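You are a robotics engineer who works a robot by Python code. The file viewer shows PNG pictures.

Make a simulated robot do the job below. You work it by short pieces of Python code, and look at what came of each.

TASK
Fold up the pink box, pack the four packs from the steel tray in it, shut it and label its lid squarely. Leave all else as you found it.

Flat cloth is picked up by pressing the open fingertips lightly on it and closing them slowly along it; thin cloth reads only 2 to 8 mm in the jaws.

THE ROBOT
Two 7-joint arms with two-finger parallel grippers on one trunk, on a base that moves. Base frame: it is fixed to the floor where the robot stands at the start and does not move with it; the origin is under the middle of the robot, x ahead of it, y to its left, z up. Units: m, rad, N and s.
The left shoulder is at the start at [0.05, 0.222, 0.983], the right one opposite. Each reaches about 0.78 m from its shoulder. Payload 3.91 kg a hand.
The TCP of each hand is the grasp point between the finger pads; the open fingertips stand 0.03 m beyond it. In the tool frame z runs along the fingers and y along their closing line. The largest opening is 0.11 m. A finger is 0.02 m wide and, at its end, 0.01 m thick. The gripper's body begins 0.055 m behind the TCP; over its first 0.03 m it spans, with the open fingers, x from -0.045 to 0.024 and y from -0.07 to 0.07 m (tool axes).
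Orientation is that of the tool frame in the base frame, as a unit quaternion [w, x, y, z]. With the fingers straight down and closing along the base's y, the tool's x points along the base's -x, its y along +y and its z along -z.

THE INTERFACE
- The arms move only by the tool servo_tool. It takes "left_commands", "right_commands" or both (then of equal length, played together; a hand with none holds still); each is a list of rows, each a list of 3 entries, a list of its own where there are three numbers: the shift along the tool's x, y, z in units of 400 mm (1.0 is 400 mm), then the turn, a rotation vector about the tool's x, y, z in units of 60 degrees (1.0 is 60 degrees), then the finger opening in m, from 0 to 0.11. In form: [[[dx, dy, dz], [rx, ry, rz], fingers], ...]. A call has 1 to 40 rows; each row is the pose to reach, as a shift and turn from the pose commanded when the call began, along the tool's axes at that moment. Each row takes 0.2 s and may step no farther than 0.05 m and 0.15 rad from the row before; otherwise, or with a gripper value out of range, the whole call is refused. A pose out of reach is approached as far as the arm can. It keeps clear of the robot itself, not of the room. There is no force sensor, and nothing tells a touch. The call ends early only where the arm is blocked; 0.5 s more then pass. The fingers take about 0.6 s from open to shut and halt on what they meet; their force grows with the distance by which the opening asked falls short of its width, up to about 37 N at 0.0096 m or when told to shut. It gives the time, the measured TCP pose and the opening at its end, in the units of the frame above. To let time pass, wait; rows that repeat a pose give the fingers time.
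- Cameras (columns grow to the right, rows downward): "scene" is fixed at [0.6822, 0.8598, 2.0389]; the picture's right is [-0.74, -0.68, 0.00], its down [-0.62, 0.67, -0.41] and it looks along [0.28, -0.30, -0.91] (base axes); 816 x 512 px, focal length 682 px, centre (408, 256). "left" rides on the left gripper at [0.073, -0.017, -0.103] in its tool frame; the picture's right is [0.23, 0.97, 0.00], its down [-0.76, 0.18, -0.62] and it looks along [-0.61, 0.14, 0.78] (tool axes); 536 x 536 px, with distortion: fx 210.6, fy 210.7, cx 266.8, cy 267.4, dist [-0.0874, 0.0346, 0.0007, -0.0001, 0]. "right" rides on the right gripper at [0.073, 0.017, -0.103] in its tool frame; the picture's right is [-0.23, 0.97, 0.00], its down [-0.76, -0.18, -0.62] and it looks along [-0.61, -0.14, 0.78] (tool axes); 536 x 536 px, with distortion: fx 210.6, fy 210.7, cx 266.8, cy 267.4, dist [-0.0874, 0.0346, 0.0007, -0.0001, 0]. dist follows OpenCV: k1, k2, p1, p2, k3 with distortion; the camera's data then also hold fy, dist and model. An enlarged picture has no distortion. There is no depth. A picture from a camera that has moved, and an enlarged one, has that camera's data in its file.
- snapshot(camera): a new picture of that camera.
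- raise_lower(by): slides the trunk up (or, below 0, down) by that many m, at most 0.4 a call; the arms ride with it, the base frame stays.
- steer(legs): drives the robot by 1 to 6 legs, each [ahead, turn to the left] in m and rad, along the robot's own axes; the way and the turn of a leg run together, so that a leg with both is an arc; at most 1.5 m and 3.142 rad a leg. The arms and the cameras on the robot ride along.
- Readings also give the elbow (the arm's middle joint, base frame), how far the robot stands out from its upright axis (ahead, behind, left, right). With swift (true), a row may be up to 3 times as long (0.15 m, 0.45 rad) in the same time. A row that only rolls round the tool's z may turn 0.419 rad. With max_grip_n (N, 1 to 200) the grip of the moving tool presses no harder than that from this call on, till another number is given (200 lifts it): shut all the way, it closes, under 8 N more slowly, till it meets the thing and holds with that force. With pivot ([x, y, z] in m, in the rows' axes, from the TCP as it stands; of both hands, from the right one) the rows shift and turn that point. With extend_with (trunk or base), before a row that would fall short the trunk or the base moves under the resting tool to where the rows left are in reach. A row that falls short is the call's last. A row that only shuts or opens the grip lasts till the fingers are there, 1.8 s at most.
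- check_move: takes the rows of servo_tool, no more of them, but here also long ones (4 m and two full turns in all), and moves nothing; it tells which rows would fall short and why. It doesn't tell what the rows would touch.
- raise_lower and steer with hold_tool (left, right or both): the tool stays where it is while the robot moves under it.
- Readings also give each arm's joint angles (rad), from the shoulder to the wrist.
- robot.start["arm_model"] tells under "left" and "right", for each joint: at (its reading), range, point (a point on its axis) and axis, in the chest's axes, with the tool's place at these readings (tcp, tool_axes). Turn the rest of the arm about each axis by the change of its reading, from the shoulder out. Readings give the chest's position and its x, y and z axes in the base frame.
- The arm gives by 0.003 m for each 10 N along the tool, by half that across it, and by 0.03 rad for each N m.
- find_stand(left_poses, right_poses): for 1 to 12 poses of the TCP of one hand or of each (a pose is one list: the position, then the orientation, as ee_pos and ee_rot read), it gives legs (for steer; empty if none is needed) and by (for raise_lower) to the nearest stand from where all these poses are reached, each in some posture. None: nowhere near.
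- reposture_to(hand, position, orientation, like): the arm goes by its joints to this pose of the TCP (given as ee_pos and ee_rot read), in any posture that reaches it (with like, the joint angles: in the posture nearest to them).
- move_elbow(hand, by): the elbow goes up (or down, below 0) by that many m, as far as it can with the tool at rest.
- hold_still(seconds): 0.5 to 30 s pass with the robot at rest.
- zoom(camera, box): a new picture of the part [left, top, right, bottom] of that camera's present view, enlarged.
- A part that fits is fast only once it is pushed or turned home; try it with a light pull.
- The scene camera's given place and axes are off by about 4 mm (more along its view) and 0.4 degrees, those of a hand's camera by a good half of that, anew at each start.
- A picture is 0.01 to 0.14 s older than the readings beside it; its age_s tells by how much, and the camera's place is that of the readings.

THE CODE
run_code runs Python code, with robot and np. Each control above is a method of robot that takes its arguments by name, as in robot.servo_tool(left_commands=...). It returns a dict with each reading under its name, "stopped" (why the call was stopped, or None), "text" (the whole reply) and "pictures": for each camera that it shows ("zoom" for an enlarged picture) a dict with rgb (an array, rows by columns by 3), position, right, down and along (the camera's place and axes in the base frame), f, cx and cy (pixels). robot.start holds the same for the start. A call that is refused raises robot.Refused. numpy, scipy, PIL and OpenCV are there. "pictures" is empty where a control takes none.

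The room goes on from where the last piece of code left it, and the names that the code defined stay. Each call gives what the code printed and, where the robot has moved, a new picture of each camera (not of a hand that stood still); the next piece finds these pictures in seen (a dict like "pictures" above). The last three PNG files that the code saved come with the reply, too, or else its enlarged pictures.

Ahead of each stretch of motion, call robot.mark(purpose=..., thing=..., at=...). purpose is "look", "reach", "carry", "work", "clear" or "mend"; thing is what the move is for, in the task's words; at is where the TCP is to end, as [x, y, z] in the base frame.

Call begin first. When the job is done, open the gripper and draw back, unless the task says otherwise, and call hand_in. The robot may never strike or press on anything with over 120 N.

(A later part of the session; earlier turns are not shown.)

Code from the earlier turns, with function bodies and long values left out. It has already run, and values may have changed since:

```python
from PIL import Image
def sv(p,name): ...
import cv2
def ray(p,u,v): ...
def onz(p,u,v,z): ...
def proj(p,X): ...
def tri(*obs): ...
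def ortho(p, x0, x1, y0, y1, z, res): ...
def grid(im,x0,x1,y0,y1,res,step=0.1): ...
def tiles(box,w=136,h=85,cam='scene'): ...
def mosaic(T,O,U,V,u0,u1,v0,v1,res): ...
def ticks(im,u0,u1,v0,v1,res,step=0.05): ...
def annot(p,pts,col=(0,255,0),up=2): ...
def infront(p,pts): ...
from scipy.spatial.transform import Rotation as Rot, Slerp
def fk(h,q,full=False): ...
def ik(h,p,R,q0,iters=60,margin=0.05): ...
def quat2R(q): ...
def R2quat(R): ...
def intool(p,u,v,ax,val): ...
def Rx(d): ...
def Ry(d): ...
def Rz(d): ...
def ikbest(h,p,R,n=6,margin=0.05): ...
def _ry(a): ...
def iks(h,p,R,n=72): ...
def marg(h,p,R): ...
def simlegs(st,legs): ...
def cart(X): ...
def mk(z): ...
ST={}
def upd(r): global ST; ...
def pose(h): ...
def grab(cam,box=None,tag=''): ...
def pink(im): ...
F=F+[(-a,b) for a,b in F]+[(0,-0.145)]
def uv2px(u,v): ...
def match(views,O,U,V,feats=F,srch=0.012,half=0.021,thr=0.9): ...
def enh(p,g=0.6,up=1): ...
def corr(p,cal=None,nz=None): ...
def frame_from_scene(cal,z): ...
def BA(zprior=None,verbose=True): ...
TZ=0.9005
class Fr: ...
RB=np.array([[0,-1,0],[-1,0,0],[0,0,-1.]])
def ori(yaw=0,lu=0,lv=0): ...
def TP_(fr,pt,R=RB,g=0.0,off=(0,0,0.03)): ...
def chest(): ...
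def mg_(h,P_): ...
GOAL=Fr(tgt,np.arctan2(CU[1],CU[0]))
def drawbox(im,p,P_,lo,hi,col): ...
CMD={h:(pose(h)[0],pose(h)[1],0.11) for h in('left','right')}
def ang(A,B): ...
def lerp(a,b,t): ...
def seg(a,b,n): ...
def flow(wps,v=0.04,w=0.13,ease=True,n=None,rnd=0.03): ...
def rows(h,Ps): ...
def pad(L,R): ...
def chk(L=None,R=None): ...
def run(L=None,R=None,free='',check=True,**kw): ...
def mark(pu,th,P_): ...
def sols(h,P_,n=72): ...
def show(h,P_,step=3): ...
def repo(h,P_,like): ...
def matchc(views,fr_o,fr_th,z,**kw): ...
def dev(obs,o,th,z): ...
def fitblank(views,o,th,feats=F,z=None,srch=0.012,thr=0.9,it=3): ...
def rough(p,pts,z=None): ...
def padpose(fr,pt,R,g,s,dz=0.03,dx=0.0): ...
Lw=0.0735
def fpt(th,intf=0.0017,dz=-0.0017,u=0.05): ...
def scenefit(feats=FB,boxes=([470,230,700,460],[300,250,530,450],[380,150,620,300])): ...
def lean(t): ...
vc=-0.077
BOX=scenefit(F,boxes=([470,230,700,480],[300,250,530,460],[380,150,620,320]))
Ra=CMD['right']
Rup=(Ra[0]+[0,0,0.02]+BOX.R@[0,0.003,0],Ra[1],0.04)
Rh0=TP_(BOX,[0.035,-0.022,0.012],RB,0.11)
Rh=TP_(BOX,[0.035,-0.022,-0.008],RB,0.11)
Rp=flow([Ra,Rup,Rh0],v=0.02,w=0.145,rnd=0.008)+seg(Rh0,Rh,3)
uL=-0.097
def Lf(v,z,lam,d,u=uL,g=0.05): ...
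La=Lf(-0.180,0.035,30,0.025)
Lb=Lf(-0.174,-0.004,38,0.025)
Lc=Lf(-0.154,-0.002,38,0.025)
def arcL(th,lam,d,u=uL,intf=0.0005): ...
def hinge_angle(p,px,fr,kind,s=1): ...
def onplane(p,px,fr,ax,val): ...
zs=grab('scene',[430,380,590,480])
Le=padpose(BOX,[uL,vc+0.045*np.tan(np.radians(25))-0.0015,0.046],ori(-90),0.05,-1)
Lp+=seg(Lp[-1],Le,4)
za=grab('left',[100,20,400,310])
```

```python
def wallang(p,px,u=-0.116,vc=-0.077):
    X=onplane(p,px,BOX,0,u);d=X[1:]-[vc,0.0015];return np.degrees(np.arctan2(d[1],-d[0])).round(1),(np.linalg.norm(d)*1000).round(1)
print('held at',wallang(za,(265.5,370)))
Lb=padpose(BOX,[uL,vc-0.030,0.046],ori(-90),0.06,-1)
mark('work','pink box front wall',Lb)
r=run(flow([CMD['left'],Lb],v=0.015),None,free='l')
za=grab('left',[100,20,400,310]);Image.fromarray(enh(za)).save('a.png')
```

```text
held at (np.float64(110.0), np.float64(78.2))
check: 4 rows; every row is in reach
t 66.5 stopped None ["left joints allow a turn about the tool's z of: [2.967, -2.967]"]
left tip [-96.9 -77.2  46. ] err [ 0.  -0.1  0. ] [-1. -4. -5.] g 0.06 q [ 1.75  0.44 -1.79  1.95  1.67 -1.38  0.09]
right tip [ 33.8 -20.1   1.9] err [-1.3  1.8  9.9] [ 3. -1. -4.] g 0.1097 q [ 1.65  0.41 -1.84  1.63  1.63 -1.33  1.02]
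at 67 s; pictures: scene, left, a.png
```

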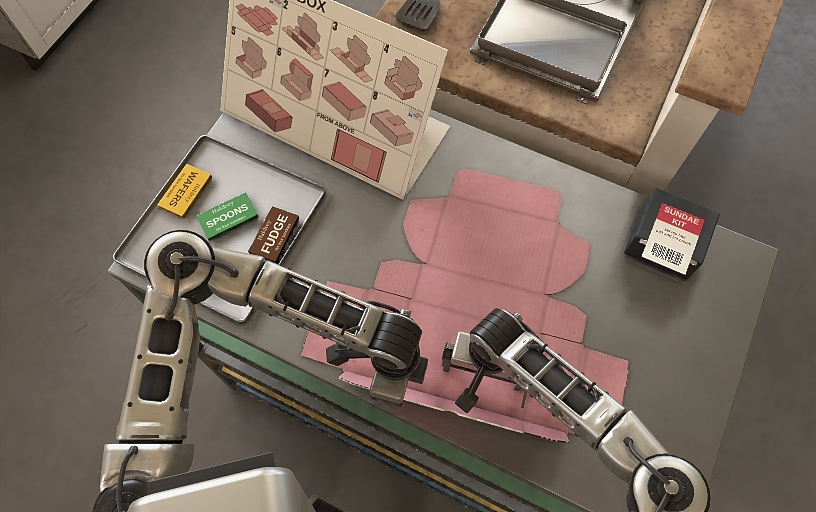

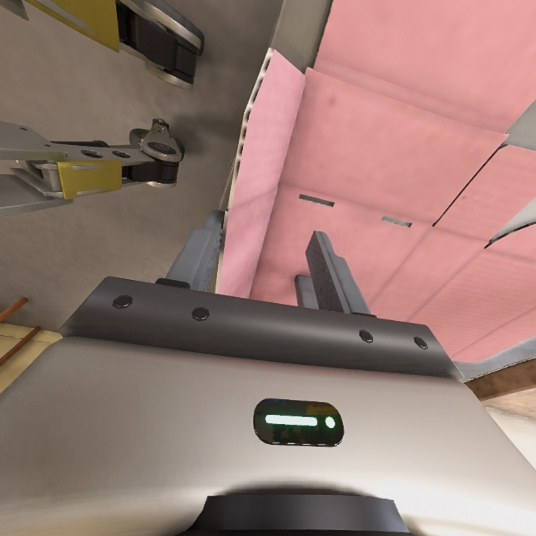

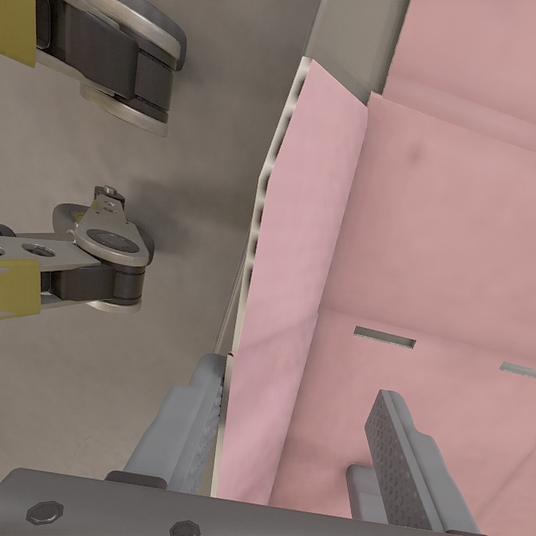

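```python
print('now',wallang(za,(230,357)))
Lb=padpose(BOX,[uL,vc-0.058,0.030],ori(-90),0.07,-1)
r=run(flow([CMD['left'],Lb],v=0.015),None,free='l')
za=grab('left',[100,20,400,310]);Image.fromarray(enh(za)).save('a.png')
```

```text
now (np.float64(67.7), np.float64(73.6))
check: 3 rows; every row is in reach
t 67.8 stopped None ["left joints allow a turn about the tool's z of: [3.142, -2.793]"]
left tip [ -98.  -100.    30.1] err [-0.9 -0.1  0.1] [2. 1. 3.] g 0.0701 q [ 1.72  0.43 -1.81  2.02  1.62 -1.35  0.19]
right tip [ 33.8 -20.1   1.9] err [-1.3  1.8  9.9] [ 3. -1. -4.] g 0.1097 q [ 1.65  0.41 -1.84  1.63  1.63 -1.33  1.02]
at 68 s; pictures: scene, left, a.png
```

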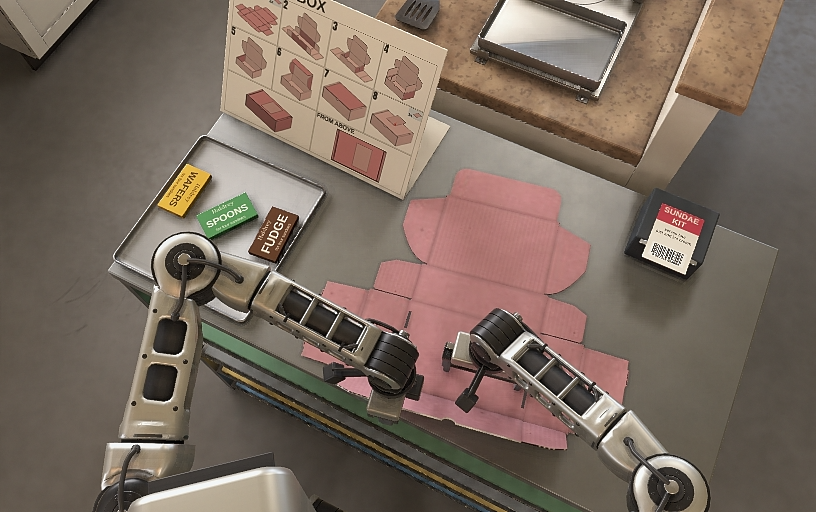

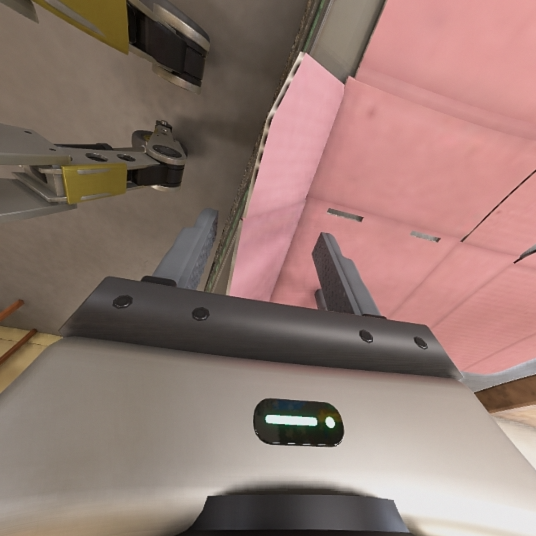

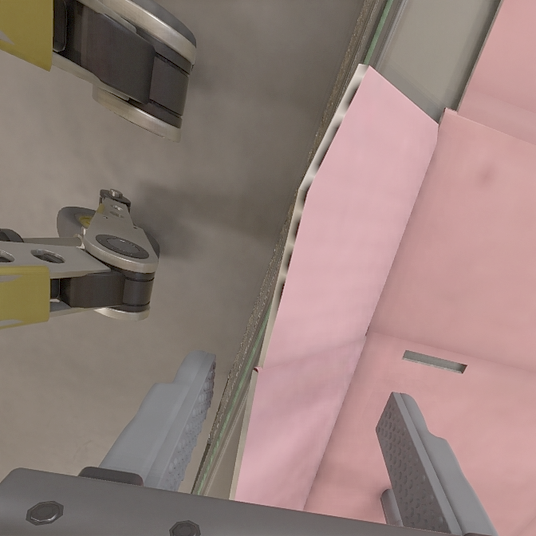

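```python
print('rest',wallang(za,(255,371)))
```

```text
rest (np.float64(53.6), np.float64(69.2))
at 68 s; pictures: none, as the robot has not moved
```

```python
Ra=CMD['right'];Rh0=TP_(BOX,[0.04,0.030,0.010],RB,0.11);Rh=TP_(BOX,[0.04,0.030,-0.005],RB,0.11)
Rp=flow([Ra,(Ra[0]+[0,0,0.02],Ra[1],0.11),Rh0],v=0.025,rnd=0.008)+seg(Rh0,Rh,2)
def Lt(v,z,g=0.06,u=uL): return padpose(BOX,[u,v,z],ori(-90),g,-1)
def over(th,r=0.056):
    t=np.radians(th);return [vc-r*np.cos(t)-0.0015*np.sin(t),0.0015+r*np.sin(t)-0.0015*np.cos(t)]
Lp=[CMD['left']]*(len(Rp)-2)+flow([CMD['left'],Lt(vc-0.03,0.046),Lt(*over(90,0.052))]+[Lt(*over(t)) for t in (105,120,135,145,155)],v=0.016,rnd=0.006)
Lp+=[Lp[-1]]*2
mark('work','pink box front wall',Lp[-1])
r=run(Lp,Rp)
za=grab('left',[100,20,400,310]);Image.fromarray(enh(za)).save('a.png')
```

```text
check: 15 rows; every row is in reach
t 71.0 stopped None ["left joints allow a turn about the tool's z of: [2.793, -3.142]", "right joints allow a turn about the tool's z of: [2.094, -3.84]"]
left tip [-97.    3.1  33. ] err [-0.1  0.6  6.5] [-21.  -1.  -5.] g 0.0611 q [ 1.69  0.41 -1.8   1.62  1.69 -1.38 -0.19]
right tip [39.1 33.1  3. ] err [-0.9  3.   8. ] [ 4.  0. -2.] g 0.1096 q [ 1.61  0.31 -1.82  1.35  1.66 -1.35  0.84]
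at 71 s; pictures: scene, right, left, a.png
```

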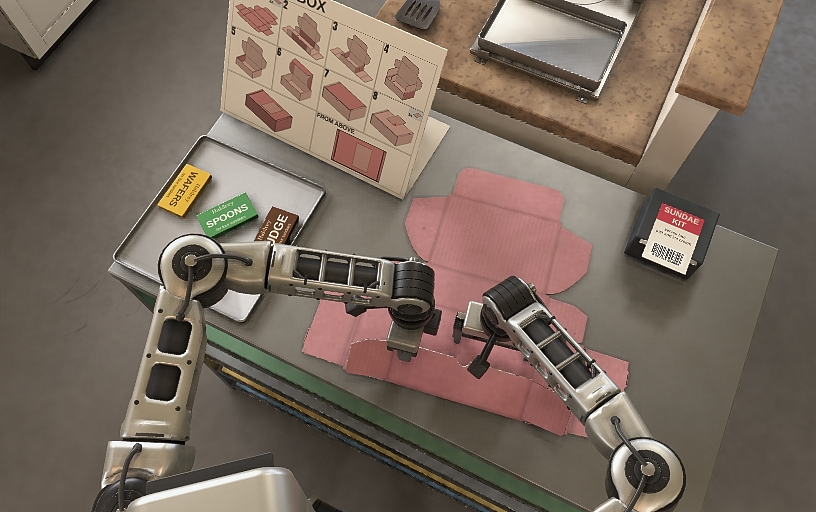

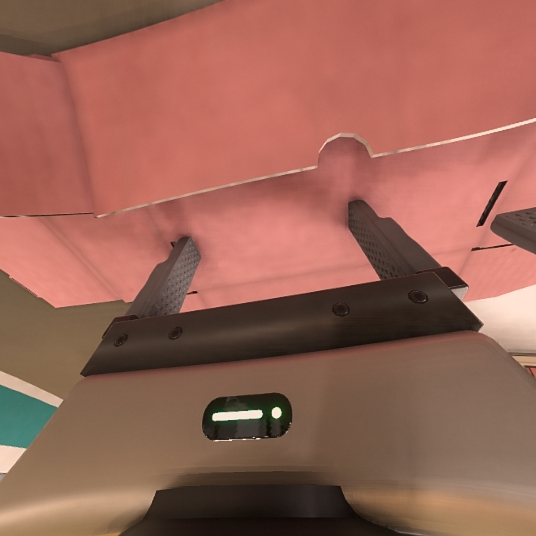

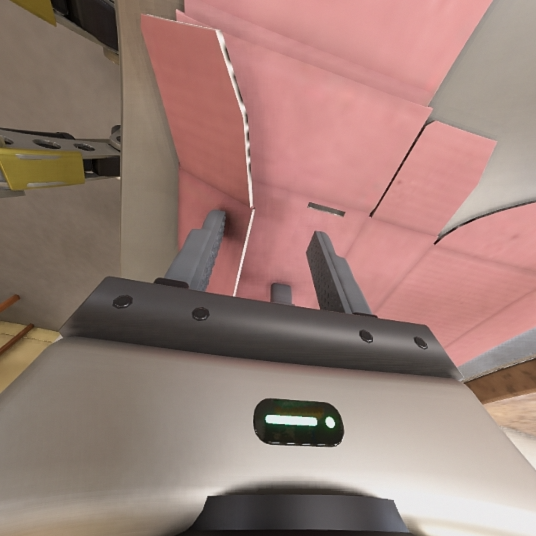

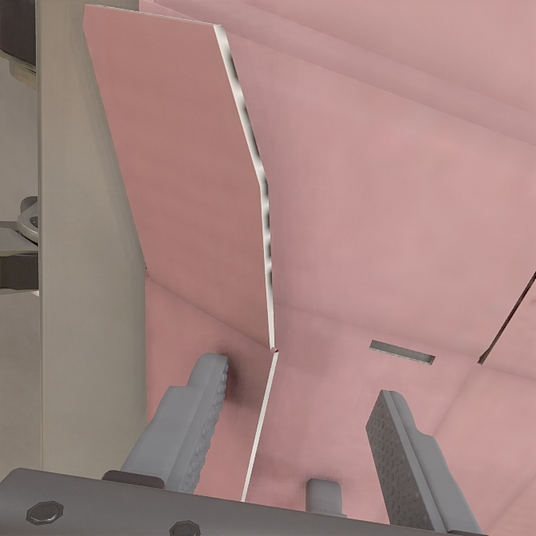

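```python
FK=[f for f in F if f[1]>0.0]
Bo=BOX;BOX=scenefit(FK,boxes=([470,230,700,480],[300,250,530,460],[380,150,620,320]))
print('held at',wallang(za,(275.5,353)))
Image.fromarray(enh(grab('right',[0,0,200,260]))).save('b.png')
Lb=Lt(vc-0.035,0.046,0.07)
Lp=flow([CMD['left'],Lt(*over(125)),Lt(*over(100,0.052)),Lb],v=0.02,rnd=0.008)
r=run(Lp,None,free='l')
za=grab('left',[100,20,400,310]);Image.fromarray(enh(za)).save('a.png')
```

```text
n 7 med res mm 0.13999999999999999 in GOAL [23.4 13.   2. ] deg 9.44
held at (np.float64(140.9), np.float64(78.6))
check: 6 rows; every row is in reach
t 74.3 stopped None ["left joints allow a turn about the tool's z of: [2.967, -2.967]"]
left tip [-97.7 -77.   45.5] err [-0.7  0.1 -0.5] [-2.  0. -1.] g 0.0703 q [ 1.73  0.45 -1.78  1.93  1.66 -1.39  0.05]
right tip [39.1 31.5  3. ] err [-1.1  3.1  8. ] [ 1. -2. -2.] g 0.1097 q [ 1.61  0.31 -1.82  1.35  1.66 -1.35  0.84]
at 74 s; pictures: scene, left, b.png, a.png
```

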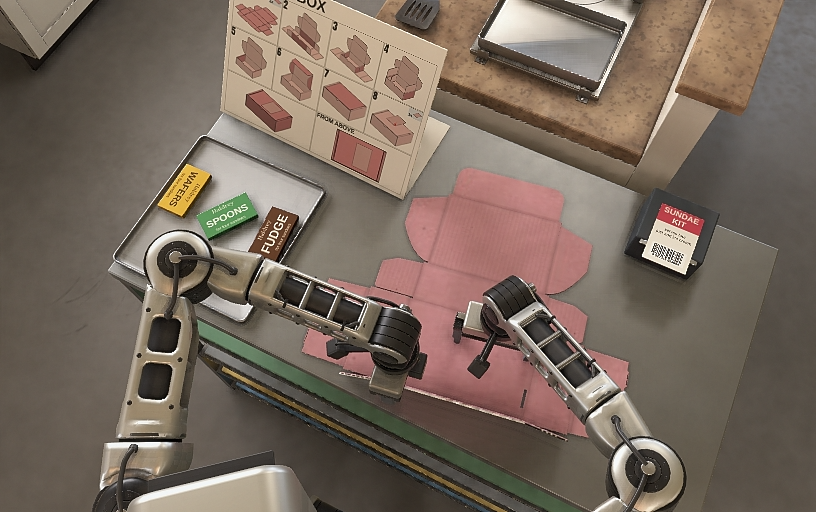

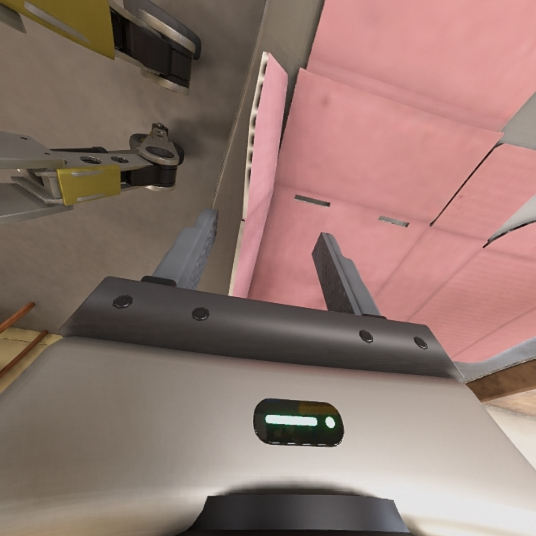

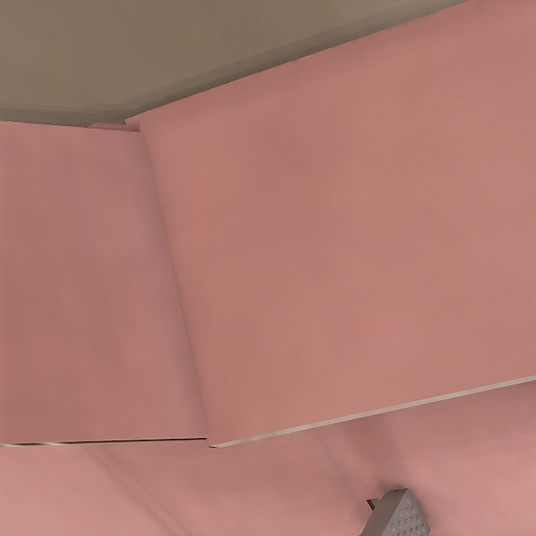

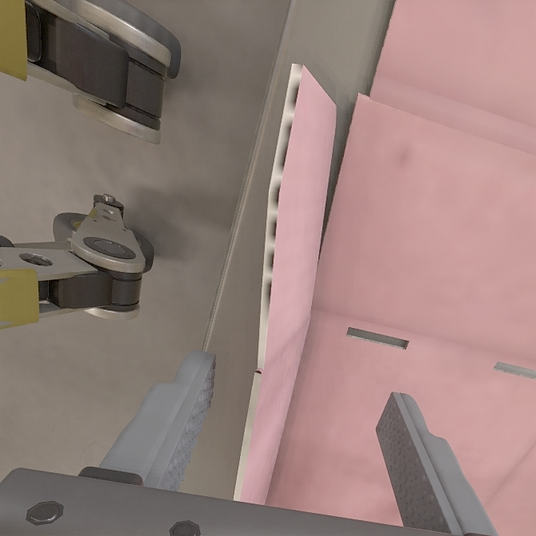

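```python
BOX=scenefit(FK+[(0.271,-0.071),(-0.271,-0.071),(0.1125,-0.0405),(-0.1125,-0.0405)],boxes=([470,230,700,480],[290,250,530,460],[380,150,620,320]))
print('rest',wallang(za,(257.5,375)))
for px in [(346,331),(409,345),(358,94)]: print((onplane(za,px,BOX,2,0.0025)*1000).round(1))
zs=grab('scene',[440,370,600,470]);sv(zs,'a.png')
sv(grab('right',[0,0,400,300]),'b.png')
```

```text
n 15 med res mm 0.12999999999999998 in GOAL [23.6 12.8  2. ] deg 9.49
rest (np.float64(78.2), np.float64(77.7))
[-111.   -54.6    2.5]
[-111.3  -21.1    2.5]
[-192.1  -75.8    2.5]
at 74 s; pictures: a.png, b.png
```

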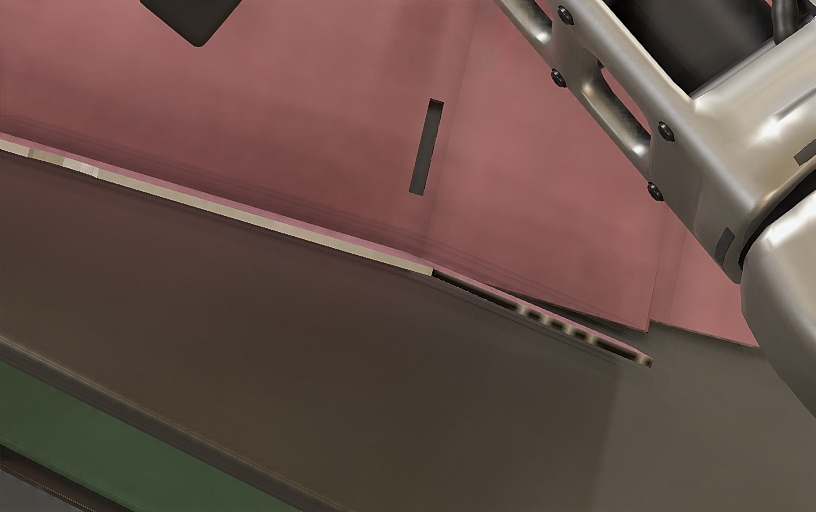

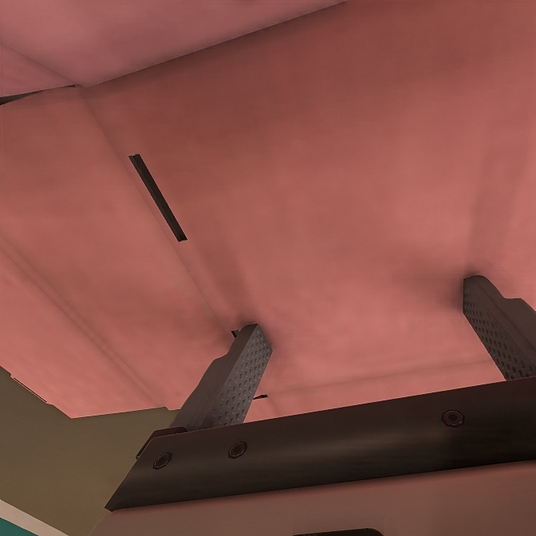

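```python
from matplotlib.path import Path as MPath
```

```text
Traceback (most recent call last):
  File "code53", line 1, in <module>
    from matplotlib.path import Path as MPath
ModuleNotFoundError: No module named 'matplotlib'
at 74 s; pictures: none, as the robot has not moved
```

```python
ZM=0.001  # mid-surface height
POLY={'base':[(-.119,-.077),(.119,-.077),(.119,.077),(-.119,.077)],
'front':[(-.116,-.077),(.116,-.077),(.116,-.1505),(-.116,-.1505)],
'back':[(-.116,.077),(.116,.077),(.116,.150),(-.116,.150)],
'lid':[(-.108,.150),(.108,.150),(.108,.2995),(-.108,.2995)],
'tuck':[(-.103,.2995),(.103,.2995),(.103,.35),(.097,.362),(.085,.367),(-.085,.367),(-.097,.362),(-.103,.35)]}
HALF={'ef':[(.116,-.0805),(.185,-.0805),(.1885,-.084),(.1885,-.1322),(.1645,-.145),(.116,-.1485)],
'eb':[(.116,.0805),(.185,.0805),(.1885,.084),(.1885,.1322),(.1645,.145),(.116,.148)],
'so':[(.119,-.078),(.193,-.078),(.193,.078),(.119,.078)],'sp':[(.193,-.0742),(.1995,-.0742),(.1995,.0742),(.193,.0742)],
'si':[(.1995,-.0742),(.271,-.0712),(.271,.0712),(.1995,.0742)],
'df':[(.108,.153),(.118,.1545),(.128,.159),(.14,.168),(.152,.183),(.162,.198),(.1715,.215),(.1715,.271),(.108,.293)]}
for k,v in HALF.items(): POLY[k+'R']=v;POLY[k+'L']=[(-a,b) for a,b in v]
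HINGE={'front':('base',(0,-.077),(-1,0,0)),'back':('base',(0,.077),(1,0,0)),'lid':('back',(0,.150),(1,0,0)),'tuck':('lid',(0,.2995),(1,0,0))}
for n,s in(('R',1),('L',-1)):
    HINGE.update({'ef'+n:('front',(s*.116,0),(0,-s,0)),'eb'+n:('back',(s*.116,0),(0,-s,0)),'so'+n:('base',(s*.119,0),(0,-s,0)),'sp'+n:('so'+n,(s*.193,0),(0,-s,0)),'si'+n:('sp'+n,(s*.1995,0),(0,-s,0)),'df'+n:('lid',(s*.108,0),(0,-s,0))})
def ptf(name,A):
    if name=='base': return np.eye(3),np.zeros(3)
    par,pt,ax=HINGE[name];R,t=ptf(par,A);Ri=Rot.from_rotvec(np.radians(A.get(name,0))*np.array(ax,float)).as_matrix();c=np.array([pt[0],pt[1],ZM])
    return R@Ri,t+R@(c-Ri@c)
def ppt(name,A,uv,dz=0):
    R,t=ptf(name,A);uv=np.atleast_2d(uv);X=np.c_[uv,np.full(len(uv),ZM+dz)]@R.T+t
    return X if len(X)>1 else X[0]
SAMP={}
for k,v in POLY.items():
    v=np.array(v);pts=[]
    for a,b in zip(v,np.roll(v,-1,0)):
        n=max(1,int(np.linalg.norm(b-a)/0.004));pts+=[a+(b-a)*i/n for i in range(n)]
    for x in np.arange(v[:,0].min(),v[:,0].max(),0.008):
        for y in np.arange(v[:,1].min(),v[:,1].max(),0.008):
            if cv2.pointPolygonTest(np.float32(v*1000),(x*1000,y*1000),False)>0:pts.append((x,y))
    SAMP[k]=np.array(pts)
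def hboxes(h,g):
    s=-1 if h=='left' else 1;B={}
    for n,q in(('+',1),('-',-1)):
        y=sorted([q*g/2,q*(g/2+.0105)]);B['tip'+n]=((-.01,y[0],.004),(.01,y[1],.03))
        y=sorted([q*g/2,q*(g/2+.017)]);B['fin'+n]=((-.01,y[0],-.056),(.01,y[1],.004))
    w=max(.056,g/2+.017)
    B['body']=((-.024,-w,-.075),(.024,w,-.055));B['body2']=((-.026,-.056,-.125),(.026,.056,-.07));B['motor']=((-.045,-.025,-.13),(0,.025,-.06))
    B['wrist']=((-.041,-.041,-.232),(.041,.041,-.115));B['cam']=((.064,s*.017-.016,-.125),(.098,s*.017+.016,-.094));B['stalk']=((.03,s*.012-.012,-.135),(.08,s*.012+.012,-.115))
    return B
def bdist(X,lo,hi):
    c=(np.array(lo)+hi)/2;e=(np.array(hi)-lo)/2;q=np.abs(X-c)-e
    return np.linalg.norm(np.maximum(q,0),axis=1)+np.minimum(q.max(1),0)
def hpoints(h,P_):
    pts=[]
    for n,(lo,hi) in hboxes(h,P_[2]).items():
        ax=[np.linspace(lo[i],hi[i],max(2,int((hi[i]-lo[i])/0.015)+1)) for i in range(3)]
        pts.append(np.array(np.meshgrid(*ax)).reshape(3,-1).T)
    return P_[0]+np.concatenate(pts)@P_[1].T
def clear(h,P_,A,fr=None,thr=0.01,skip=(),Rb=None):
    fr=fr or BOX;out=[]
    for k in POLY:
        if k in skip:continue
        X=(fr.w(ppt(k,A,SAMP[k]))-P_[0])@P_[1]
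        d={n:bdist(X,*b).min()-0.0015 for n,b in hboxes(h,P_[2]).items()}
        out+=[f'{k}/{n}:{v*1000:.0f}' for n,v in d.items() if v<thr]
    z=hpoints(h,P_)[:,2].min()-TZ
    if z<thr:out.append(f'table:{z*1000:.0f}')
    return out
def hh(PL,PR):
    X=(hpoints('left',PL)-PR[0])@PR[1];return round(1000*min(bdist(X,*b).min() for b in hboxes('right',PR[2]).values()))
def overlay(p,A,fr=None,hands=(),g=0.8,names=None):
    fr=fr or BOX;im=enh(p,g).copy();c=corr(p)
    def line(a,b,col):
        X=a+np.linspace(0,1,12)[:,None]*(b-a);ok=((X-c['position'])@c['along'])>0.25*np.linalg.norm(X-c['position'],axis=1);q=proj(c,X)
        for i in range(11):
            if ok[i] and ok[i+1] and np.abs(q[i:i+2]).max()<5000: cv2.line(im,tuple((q[i]*16).astype(int).tolist()),tuple((q[i+1]*16).astype(int).tolist()),col,1,cv2.LINE_AA,4)
    for k,v in POLY.items():
        if names and k not in names:continue
        X=fr.w(ppt(k,A,v))
        for a,b in zip(X,np.roll(X,-1,0)):line(a,b,(0,255,0))
    return im
A={'front':78,'efL':-8,'efR':-8}
Image.fromarray(overlay(grab('scene',[280,140,680,480]),A)).save('a.png');Image.fromarray(overlay(grab('left'),A)).save('b.png')
```

```text
at 74 s; pictures: a.png, b.png
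```

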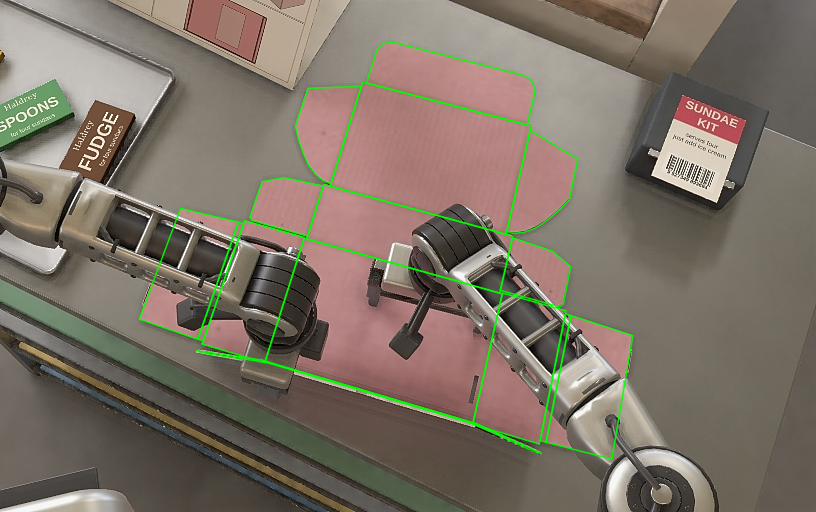

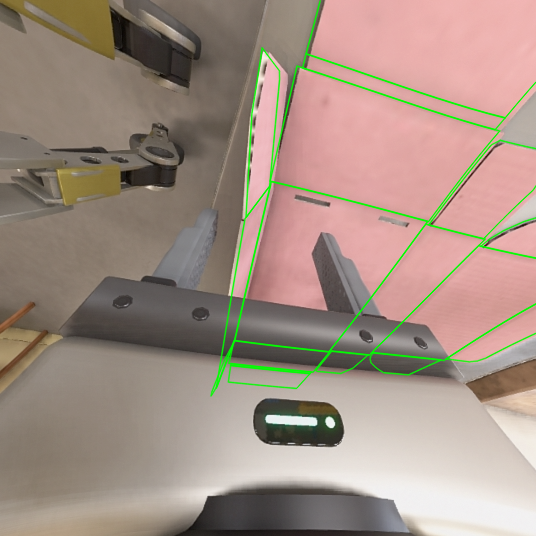

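```python
def gframe(u,v,deg): return Fr(GOAL.w([u,v,0]),GOAL.th+np.radians(deg))
def follow(h,Ps,q0=None,verbose=True):
    q=np.array(q0 if q0 is not None else ST[h+'_joint angles']);out=[]
    for P_ in Ps:
        Q,E,m=sols(h,P_,120)
        if not len(Q): out.append(None);continue
        cost=((Q-q)**2).sum(1)+0.02/(m+0.03)
        i=np.argmin(cost);out.append((Q[i],m[i],np.abs(Q[i]-q).max(),E[i]));q=Q[i]
    if verbose: print(h,' '.join('X' if o is None else '%.2f%s'%(o[1],'!' if o[2]>0.6 else '') for o in out),'| last',np.round(q,2))
    return out
for (u,v,d) in [(-0.03,-0.005,-14),(-0.02,-0.015,-8),(-0.02,-0.025,0)]:
    B=gframe(u,v,d)
    Pa=TP_(B,[0.20,0.177,0.03],ori(-90,68),0.0);Pb=TP_(B,[0.115,0.177,0.012],ori(-90,68),0.0)
    sw=[TP_(B,[0.11,0.077+0.1*np.cos(t),0.012+0.1*np.sin(t)],ori(-90,68),0.0) for t in np.radians([20,40,60,80,100,120,140])]
    path=flow([CMD['right'],TP_(BOX,[0.1,0.05,0.09],ori(-20,10),0.05),Pa,Pb])+sw
    print(u,v,d);follow('right',path)
```

```text
-0.03 -0.005 -14
right 0.66 0.64 0.61 0.59 0.59 0.59 0.59 0.60 0.61 0.62 0.63 0.64 0.62 0.59 0.56 0.54 0.51 0.44 0.44 0.50 0.52 0.57 0.57 0.58 0.60 0.62 0.57 0.49 | last [ 0.94  1.14 -1.24  2.02  2.21 -0.52  2.05]
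-0.02 -0.015 -8
right 0.66 0.64 0.61 0.59 0.58 0.58 0.57 0.57 0.57 0.56 0.56 0.57 0.56 0.52 0.48 0.45 0.41 0.40 0.46 0.48 0.52 0.56 0.55 0.55 0.56 0.56 0.54 | last [ 0.91  1.11 -1.17  1.92  2.32 -0.7   1.9 ]
-0.02 -0.025 0
right 0.66 0.64 0.61 0.58 0.57 0.55 0.53 0.51 0.49 0.47 0.45 0.42 0.38 X X X X X 0.14 0.40 0.43 0.46 0.49 0.47 0.46 0.44 | last [ 1.01  1.04 -1.24  1.78  2.42 -0.88  1.77]
at 74 s; pictures: none, as the robot has not moved
```

```python
def wallpt(th,r,u): t=np.radians(th);return [u,-0.077-r*np.cos(t),ZM+r*np.sin(t)]
uP=-0.08
Lg=TP_(BOX,wallpt(78,0.018,uP),ori(-90,0,-12),0.022)
Lp=flow([CMD['left'],Lg],v=0.012)+[(Lg[0],Lg[1],0.0)]*3
print([clear('left',p,A,thr=0.003) for p in Lp[:-3]])
mark('reach','pink box front wall',Lg)
r=run(Lp,None)
Image.fromarray(overlay(grab('left'),A)).save('a.png')
```

```text
[[], [], [], []]
check: 7 rows; every row is in reach
t 76.4 stopped None ["left joints allow a turn about the tool's z of: [3.316, -2.967]"]
left tip [-79.6 -80.5  19.3] err [0.3 0.2 0.6] [ 4. -4.  1.] g 0.0027 q [ 1.74  0.35 -1.88  2.05  1.4  -1.34  0.31]
right tip [38.9 31.6  3. ] err [-1.1  3.   8. ] [ 1. -2. -2.] g 0.1097 q [ 1.62  0.31 -1.82  1.36  1.66 -1.35  0.84]
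at 76 s; pictures: scene, left, a.png
```

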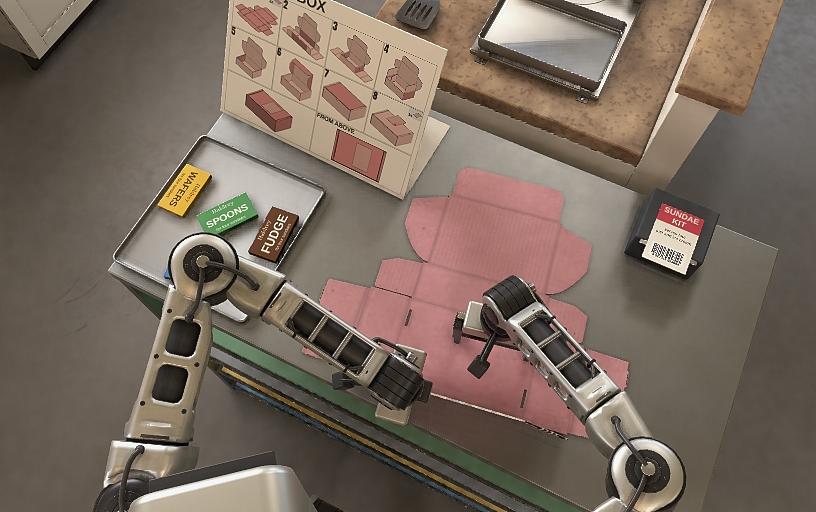

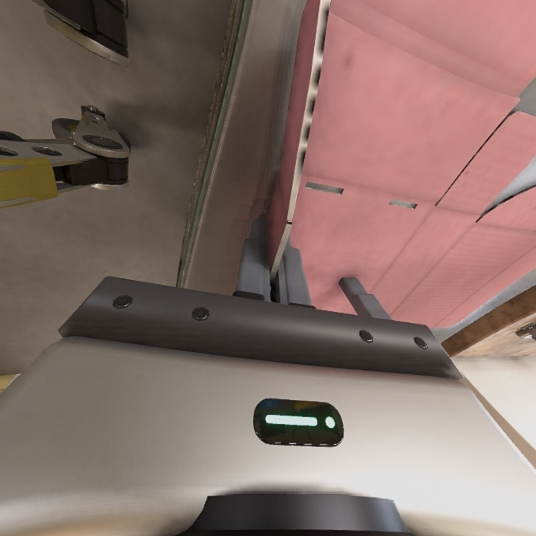

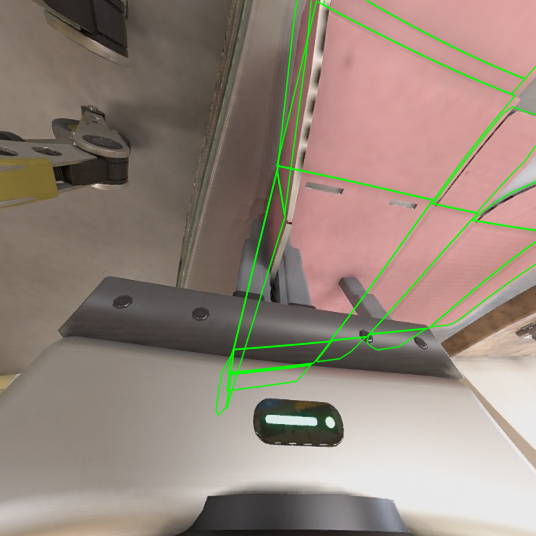

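```python
def tilt(fr,roll,pivot_u,dz=0.0):
    f=Fr(fr.o,fr.th);Rr=Ry(-roll);c=np.array([pivot_u,0,0]);f.o=fr.w(c-Rr@c+[0,0,dz]);f.R=fr.R@Rr;return f
def rel(fr,P_): return (fr.l(P_[0]),fr.R.T@P_[1],P_[2])
def ab(fr,Q_): return (fr.w(Q_[0]),fr.R@Q_[1],Q_[2])
Lrel=rel(BOX,CMD['left'])
NB=gframe(-0.02,-0.012,-10);NT=tilt(NB,12,-0.119,0.015)
Lp=[CMD['left']]*3+flow([CMD['left'],ab(tilt(BOX,3,-0.119,0.012),Lrel),ab(NT,Lrel)],v=0.008,w=0.04,rnd=0.01)
Ra=CMD['right']
Rw1=TP_(BOX,[0.06,0.04,0.10],ori(-10,5),0.08);Rw2=TP_(NB,[0.19,0.16,0.16],ori(-65,45),0.0);Rpre=TP_(NB,[0.225,0.18,0.09],ori(-90,68),0.0)
Rp=flow([Ra,(Ra[0]+[0,0,0.05],Ra[1],0.11),Rw1,Rw2,Rpre],v=0.035,w=0.14,rnd=0.03)
Lp,Rp=pad(Lp,Rp)
for i,(a,b) in enumerate(zip(Lp,Rp)):
    f=Fr(BOX.o,0);f.R=a[1]@Lrel[1].T;f.o=a[0]-f.R@Lrel[0]
    print(i,hh(a,b),clear('right',b,A,fr=f,thr=0.015),end=' | ')
follow('left',Lp);follow('right',Rp)
chk(Lp,Rp)
```

```text
0 46 ['base/tip+:10', 'base/tip-:10', 'table:12'] | 1 50 [] | 2 59 [] | 3 76 [] | 4 97 [] | 5 122 [] | 6 148 [] | 7 176 [] | 8 205 [] | 9 235 [] | 10 259 [] | 11 277 [] | 12 296 [] | 13 316 [] | 14 332 [] | 15 345 [] | 16 355 [] | 17 366 [] | 18 372 [] | left 0.47 0.47 0.47 0.46 0.43 0.40 0.38 0.36 0.34 0.33 0.32 0.31 0.30 0.29 0.29 0.29 0.29 0.29 0.29 | last [ 2.03  0.77 -2.17  2.23  1.54 -0.89 -0.32]
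right 0.63 0.59 0.55 0.53 0.54 0.54 0.55 0.56 0.57 0.59 0.61 0.63 0.66 0.67 0.62 0.55 0.47 0.40 0.39 | last [ 1.17  0.83 -1.14  0.9   2.47 -1.35  1.59]
check: 19 rows; every row is in reach
at 76 s; pictures: scene
```

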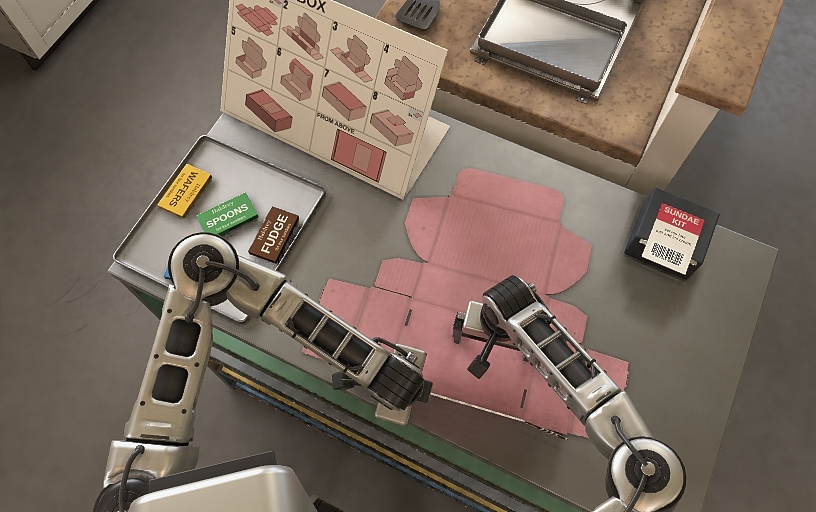

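```python
mark('carry','pink box',Lp[-1])
r=run(Lp,Rp,free='r',check=False)
BOX=NB
Image.fromarray(overlay(grab('scene',[280,140,680,480]),A,fr=NT)).save('a.png');Image.fromarray(overlay(grab('right'),A,fr=NT)).save('b.png')
```

```text
t 81.4 stopped None ["left joints allow a turn about the tool's z of: [2.618, -3.316]", "right joints allow a turn about the tool's z of: [1.571, -4.712]"]
left tip [-154.1  -63.4   40.7] err [-0.1  1.5 -0.6] [ 5. -0.  3.] g 0.0027 q [ 1.76  0.86 -1.87  2.22  1.45 -1.1  -0.34]
right tip [225.8  77.3  89.2] err [ 0.8  0.  -0.7] [-4. -2.  2.] g 0.0001 q [ 1.25  0.84 -1.32  0.89  2.6  -1.32  1.53]
at 81 s; pictures: scene, right, left, a.png, b.png
```

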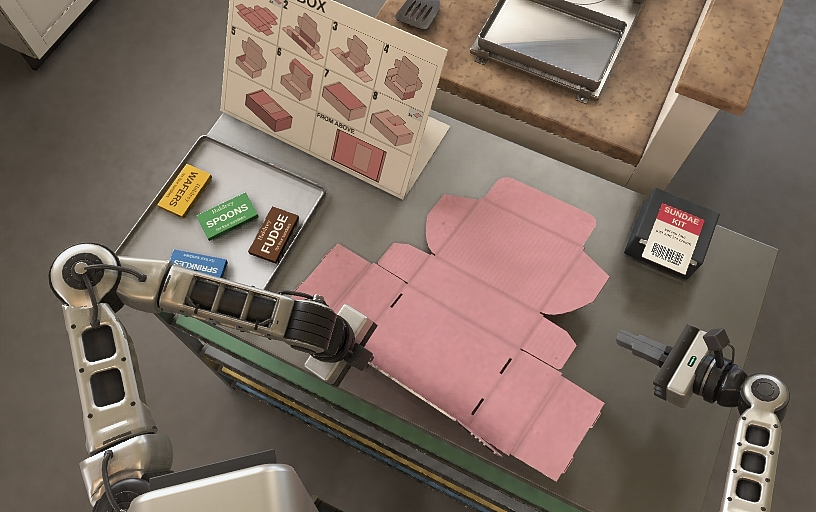

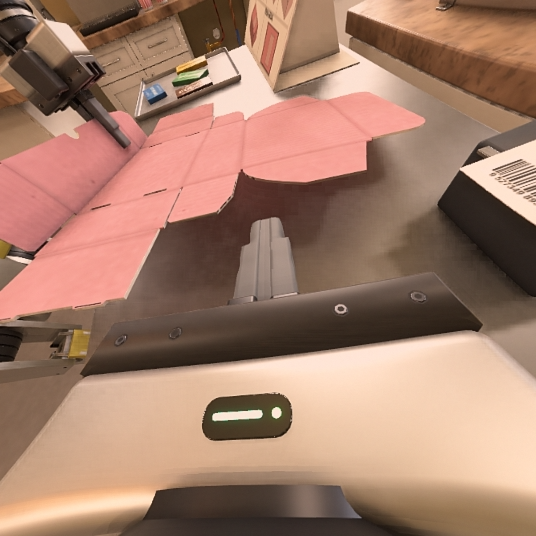

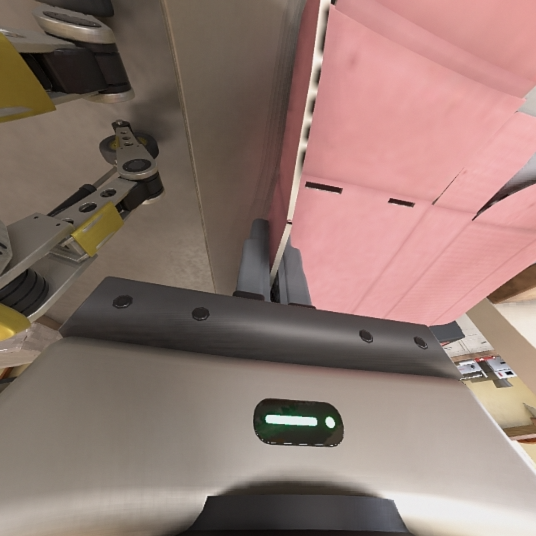

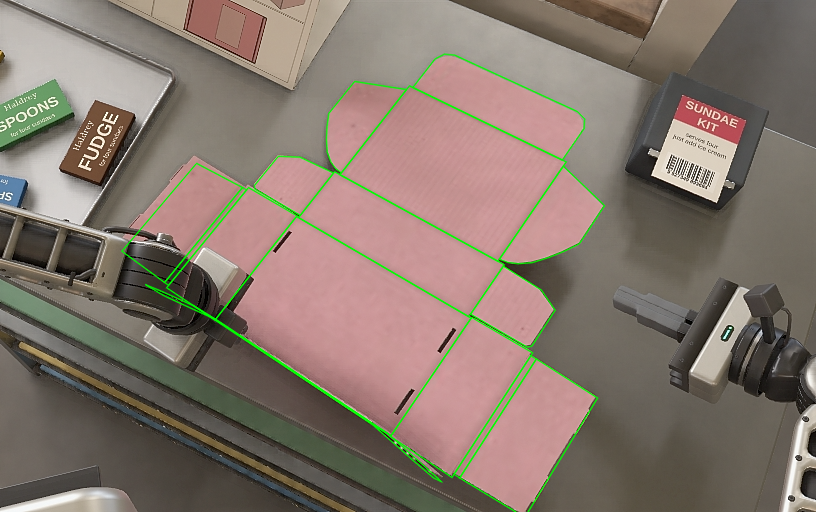

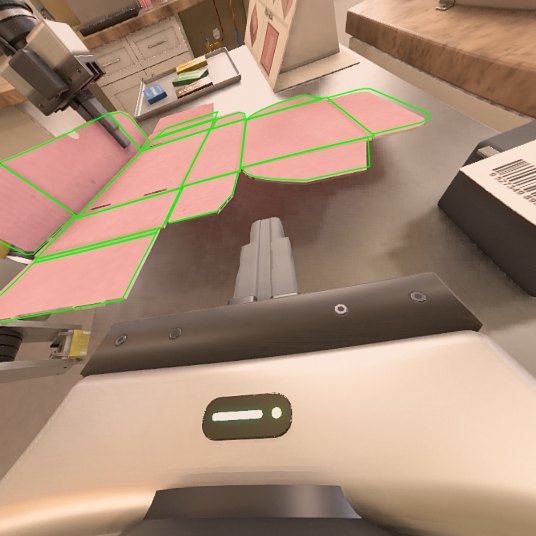

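```python
RS=ori(-90,68)
Rin=TP_(NB,[0.108,0.19,0.016],RS,0.0)
Rp=flow([CMD['right'],TP_(NB,[0.195,0.19,0.03],RS,0.0),TP_(NB,[0.16,0.19,0.018],RS,0.0),Rin],v=0.025,rnd=0.015)
print([clear('right',p,A,fr=NT,thr=0.008) for p in Rp])
Ldn=ab(tilt(NB,0,-0.119,0.0),Lrel)
Lp=[CMD['left']]*len(Rp)+flow([CMD['left'],Ldn],v=0.008,w=0.04)
follow('right',Rp)
mark('reach','pink box lid',Rin)
r=run(Lp,Rp,free='r')
Image.fromarray(overlay(grab('scene',[280,140,680,480]),A,fr=NB)).save('a.png')
```

```text
[[], [], [], [], [], [], ['table:7'], ['ebR/body:6', 'table:7']]
right 0.29 0.30 0.30 0.32 0.35 0.38 0.41 0.42 | last [ 1.1   0.54 -1.19  0.76  2.44 -1.16  1.51]
check: 15 rows; every row is in reach
t 85.1 stopped None ["left joints allow a turn about the tool's z of: [2.793, -3.316]", "right joints allow a turn about the tool's z of: [1.571, -4.538]"]
left tip [-79.7 -79.9  19.7] err [0.3 0.8 1. ] [-1. -1. -3.] g 0.0027 q [ 1.76  0.67 -1.92  2.2   1.35 -1.25 -0.19]
right tip [108.7 190.4  15.3] err [ 0.6  0.5 -0.6] [-3. -3. -1.] g 0.0001 q [ 1.1   0.54 -1.18  0.77  2.42 -1.17  1.53]
at 85 s; pictures: scene, right, left, a.png
```

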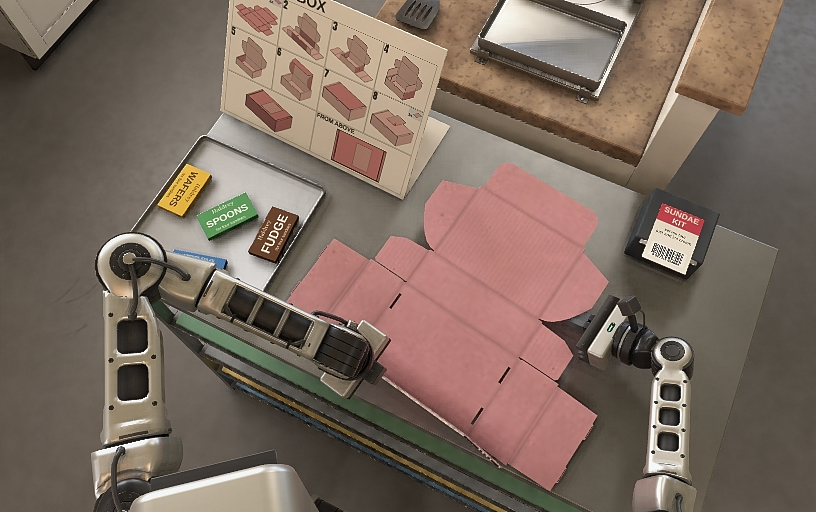

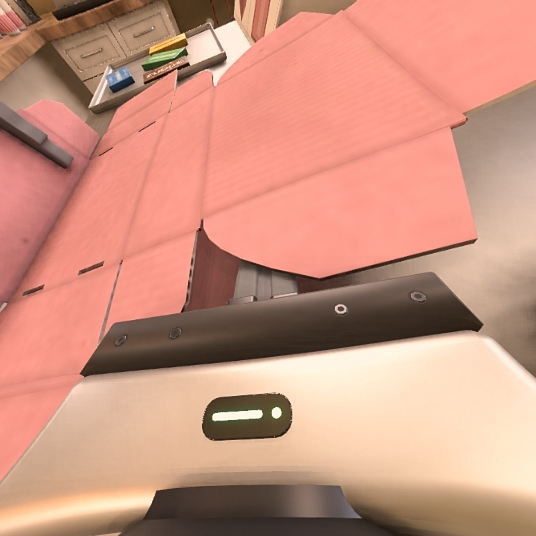

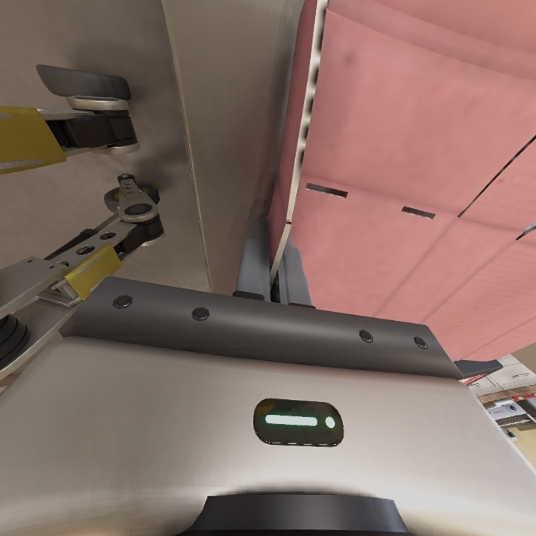

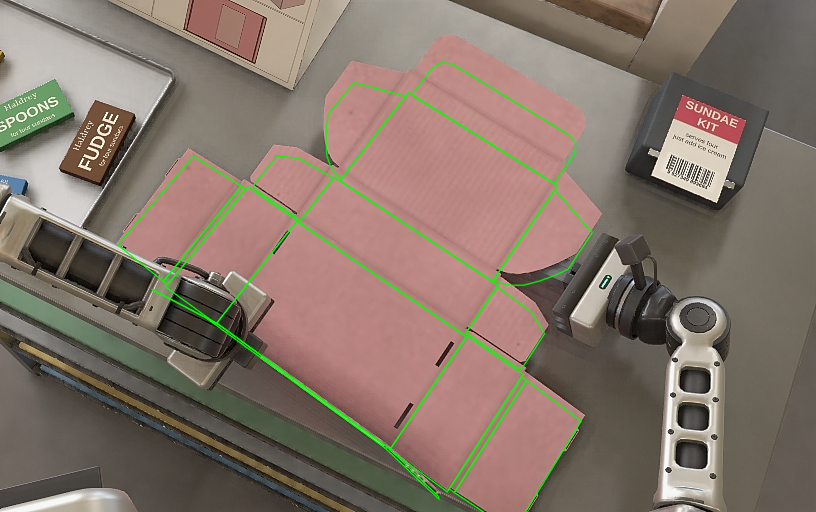

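```python
def Lh(u,z,g=0.08): return TP_(BOX,[u,-0.030,z],ori(-90,0,3),g,off=(0,g/2+0.005,0.03))
La=CMD['left'];Lo=(La[0],La[1],0.03)
Lp=[Lo]+flow([Lo,Lh(-0.072,0.02),Lh(-0.07,-0.005)],v=0.01,w=0.08,rnd=0.006)
print([clear('left',p,A,thr=0.003,skip=('base',)) for p in Lp])
def sweep(psi,r=0.113,u=0.106):
    t=np.radians(psi);return TP_(BOX,[u,0.077+r*np.cos(t),r*np.sin(t)+ZM],RS,0.0)
Rs=[sweep(p) for p in (11,17,25,34,43,52,61,70,79,88,95,100)]
Rp=[CMD['right']]*len(Lp)+Rs
for th in (90,100,110,120): print(th,clear('left',Lp[-1],dict(A,back=th,lid=15),thr=0.02,skip=('base','front','efL')))
follow('right',Rs)
mark('work','pink box back wall',Rs[-1])
r=run(Lp,Rp)
Image.fromarray(overlay(grab('scene',[280,140,680,480]),dict(A,back=100,lid=15))).save('a.png')
```

```text
[[], [], [], [], [], [], ['table:-1'], ['table:-5']]
90 ['table:-5']
100 ['tuck/wrist:-1', 'table:-5']
110 ['lid/body2:5', 'lid/wrist:-12', 'tuck/wrist:-35', 'dfL/body2:12', 'dfL/wrist:-5', 'table:-5']
120 ['lid/body:11', 'lid/body2:-17', 'lid/motor:-4', 'lid/wrist:-29', 'lid/stalk:5', 'tuck/body2:16', 'tuck/motor:11', 'tuck/wrist:-35', 'tuck/stalk:6', 'dfL/body:17', 'dfL/body2:10', 'dfL/wrist:-4', 'dfL/cam:14', 'dfL/stalk:5', 'table:-5']
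right 0.44 0.45 0.47 0.49 0.52 0.54 0.57 0.60 0.63 0.66 0.69 0.71 | last [ 0.88  0.96 -0.91  1.75  2.16 -0.89  2.09]
check: 20 rows; every row is in reach
t 89.8 stopped None ["left joints allow a turn about the tool's z of: [2.443, -3.665]", "right joints allow a turn about the tool's z of: [1.396, -5.236]"]
left tip [-69.6 -73.6   4.3] err [0.5 0.6 7. ] [27.  3. -1.] g 0.0792 q [ 1.71  0.55 -1.9   1.94  1.61 -1.3  -0.39]
right tip [105.3  57.3 112.6] err [-0.7 -0.2  0.4] [ 0. -4. -3.] g 0.0001 q [ 1.1   1.02 -1.21  1.75  2.34 -0.78  1.99]
at 90 s; pictures: scene, right, left, a.png
```

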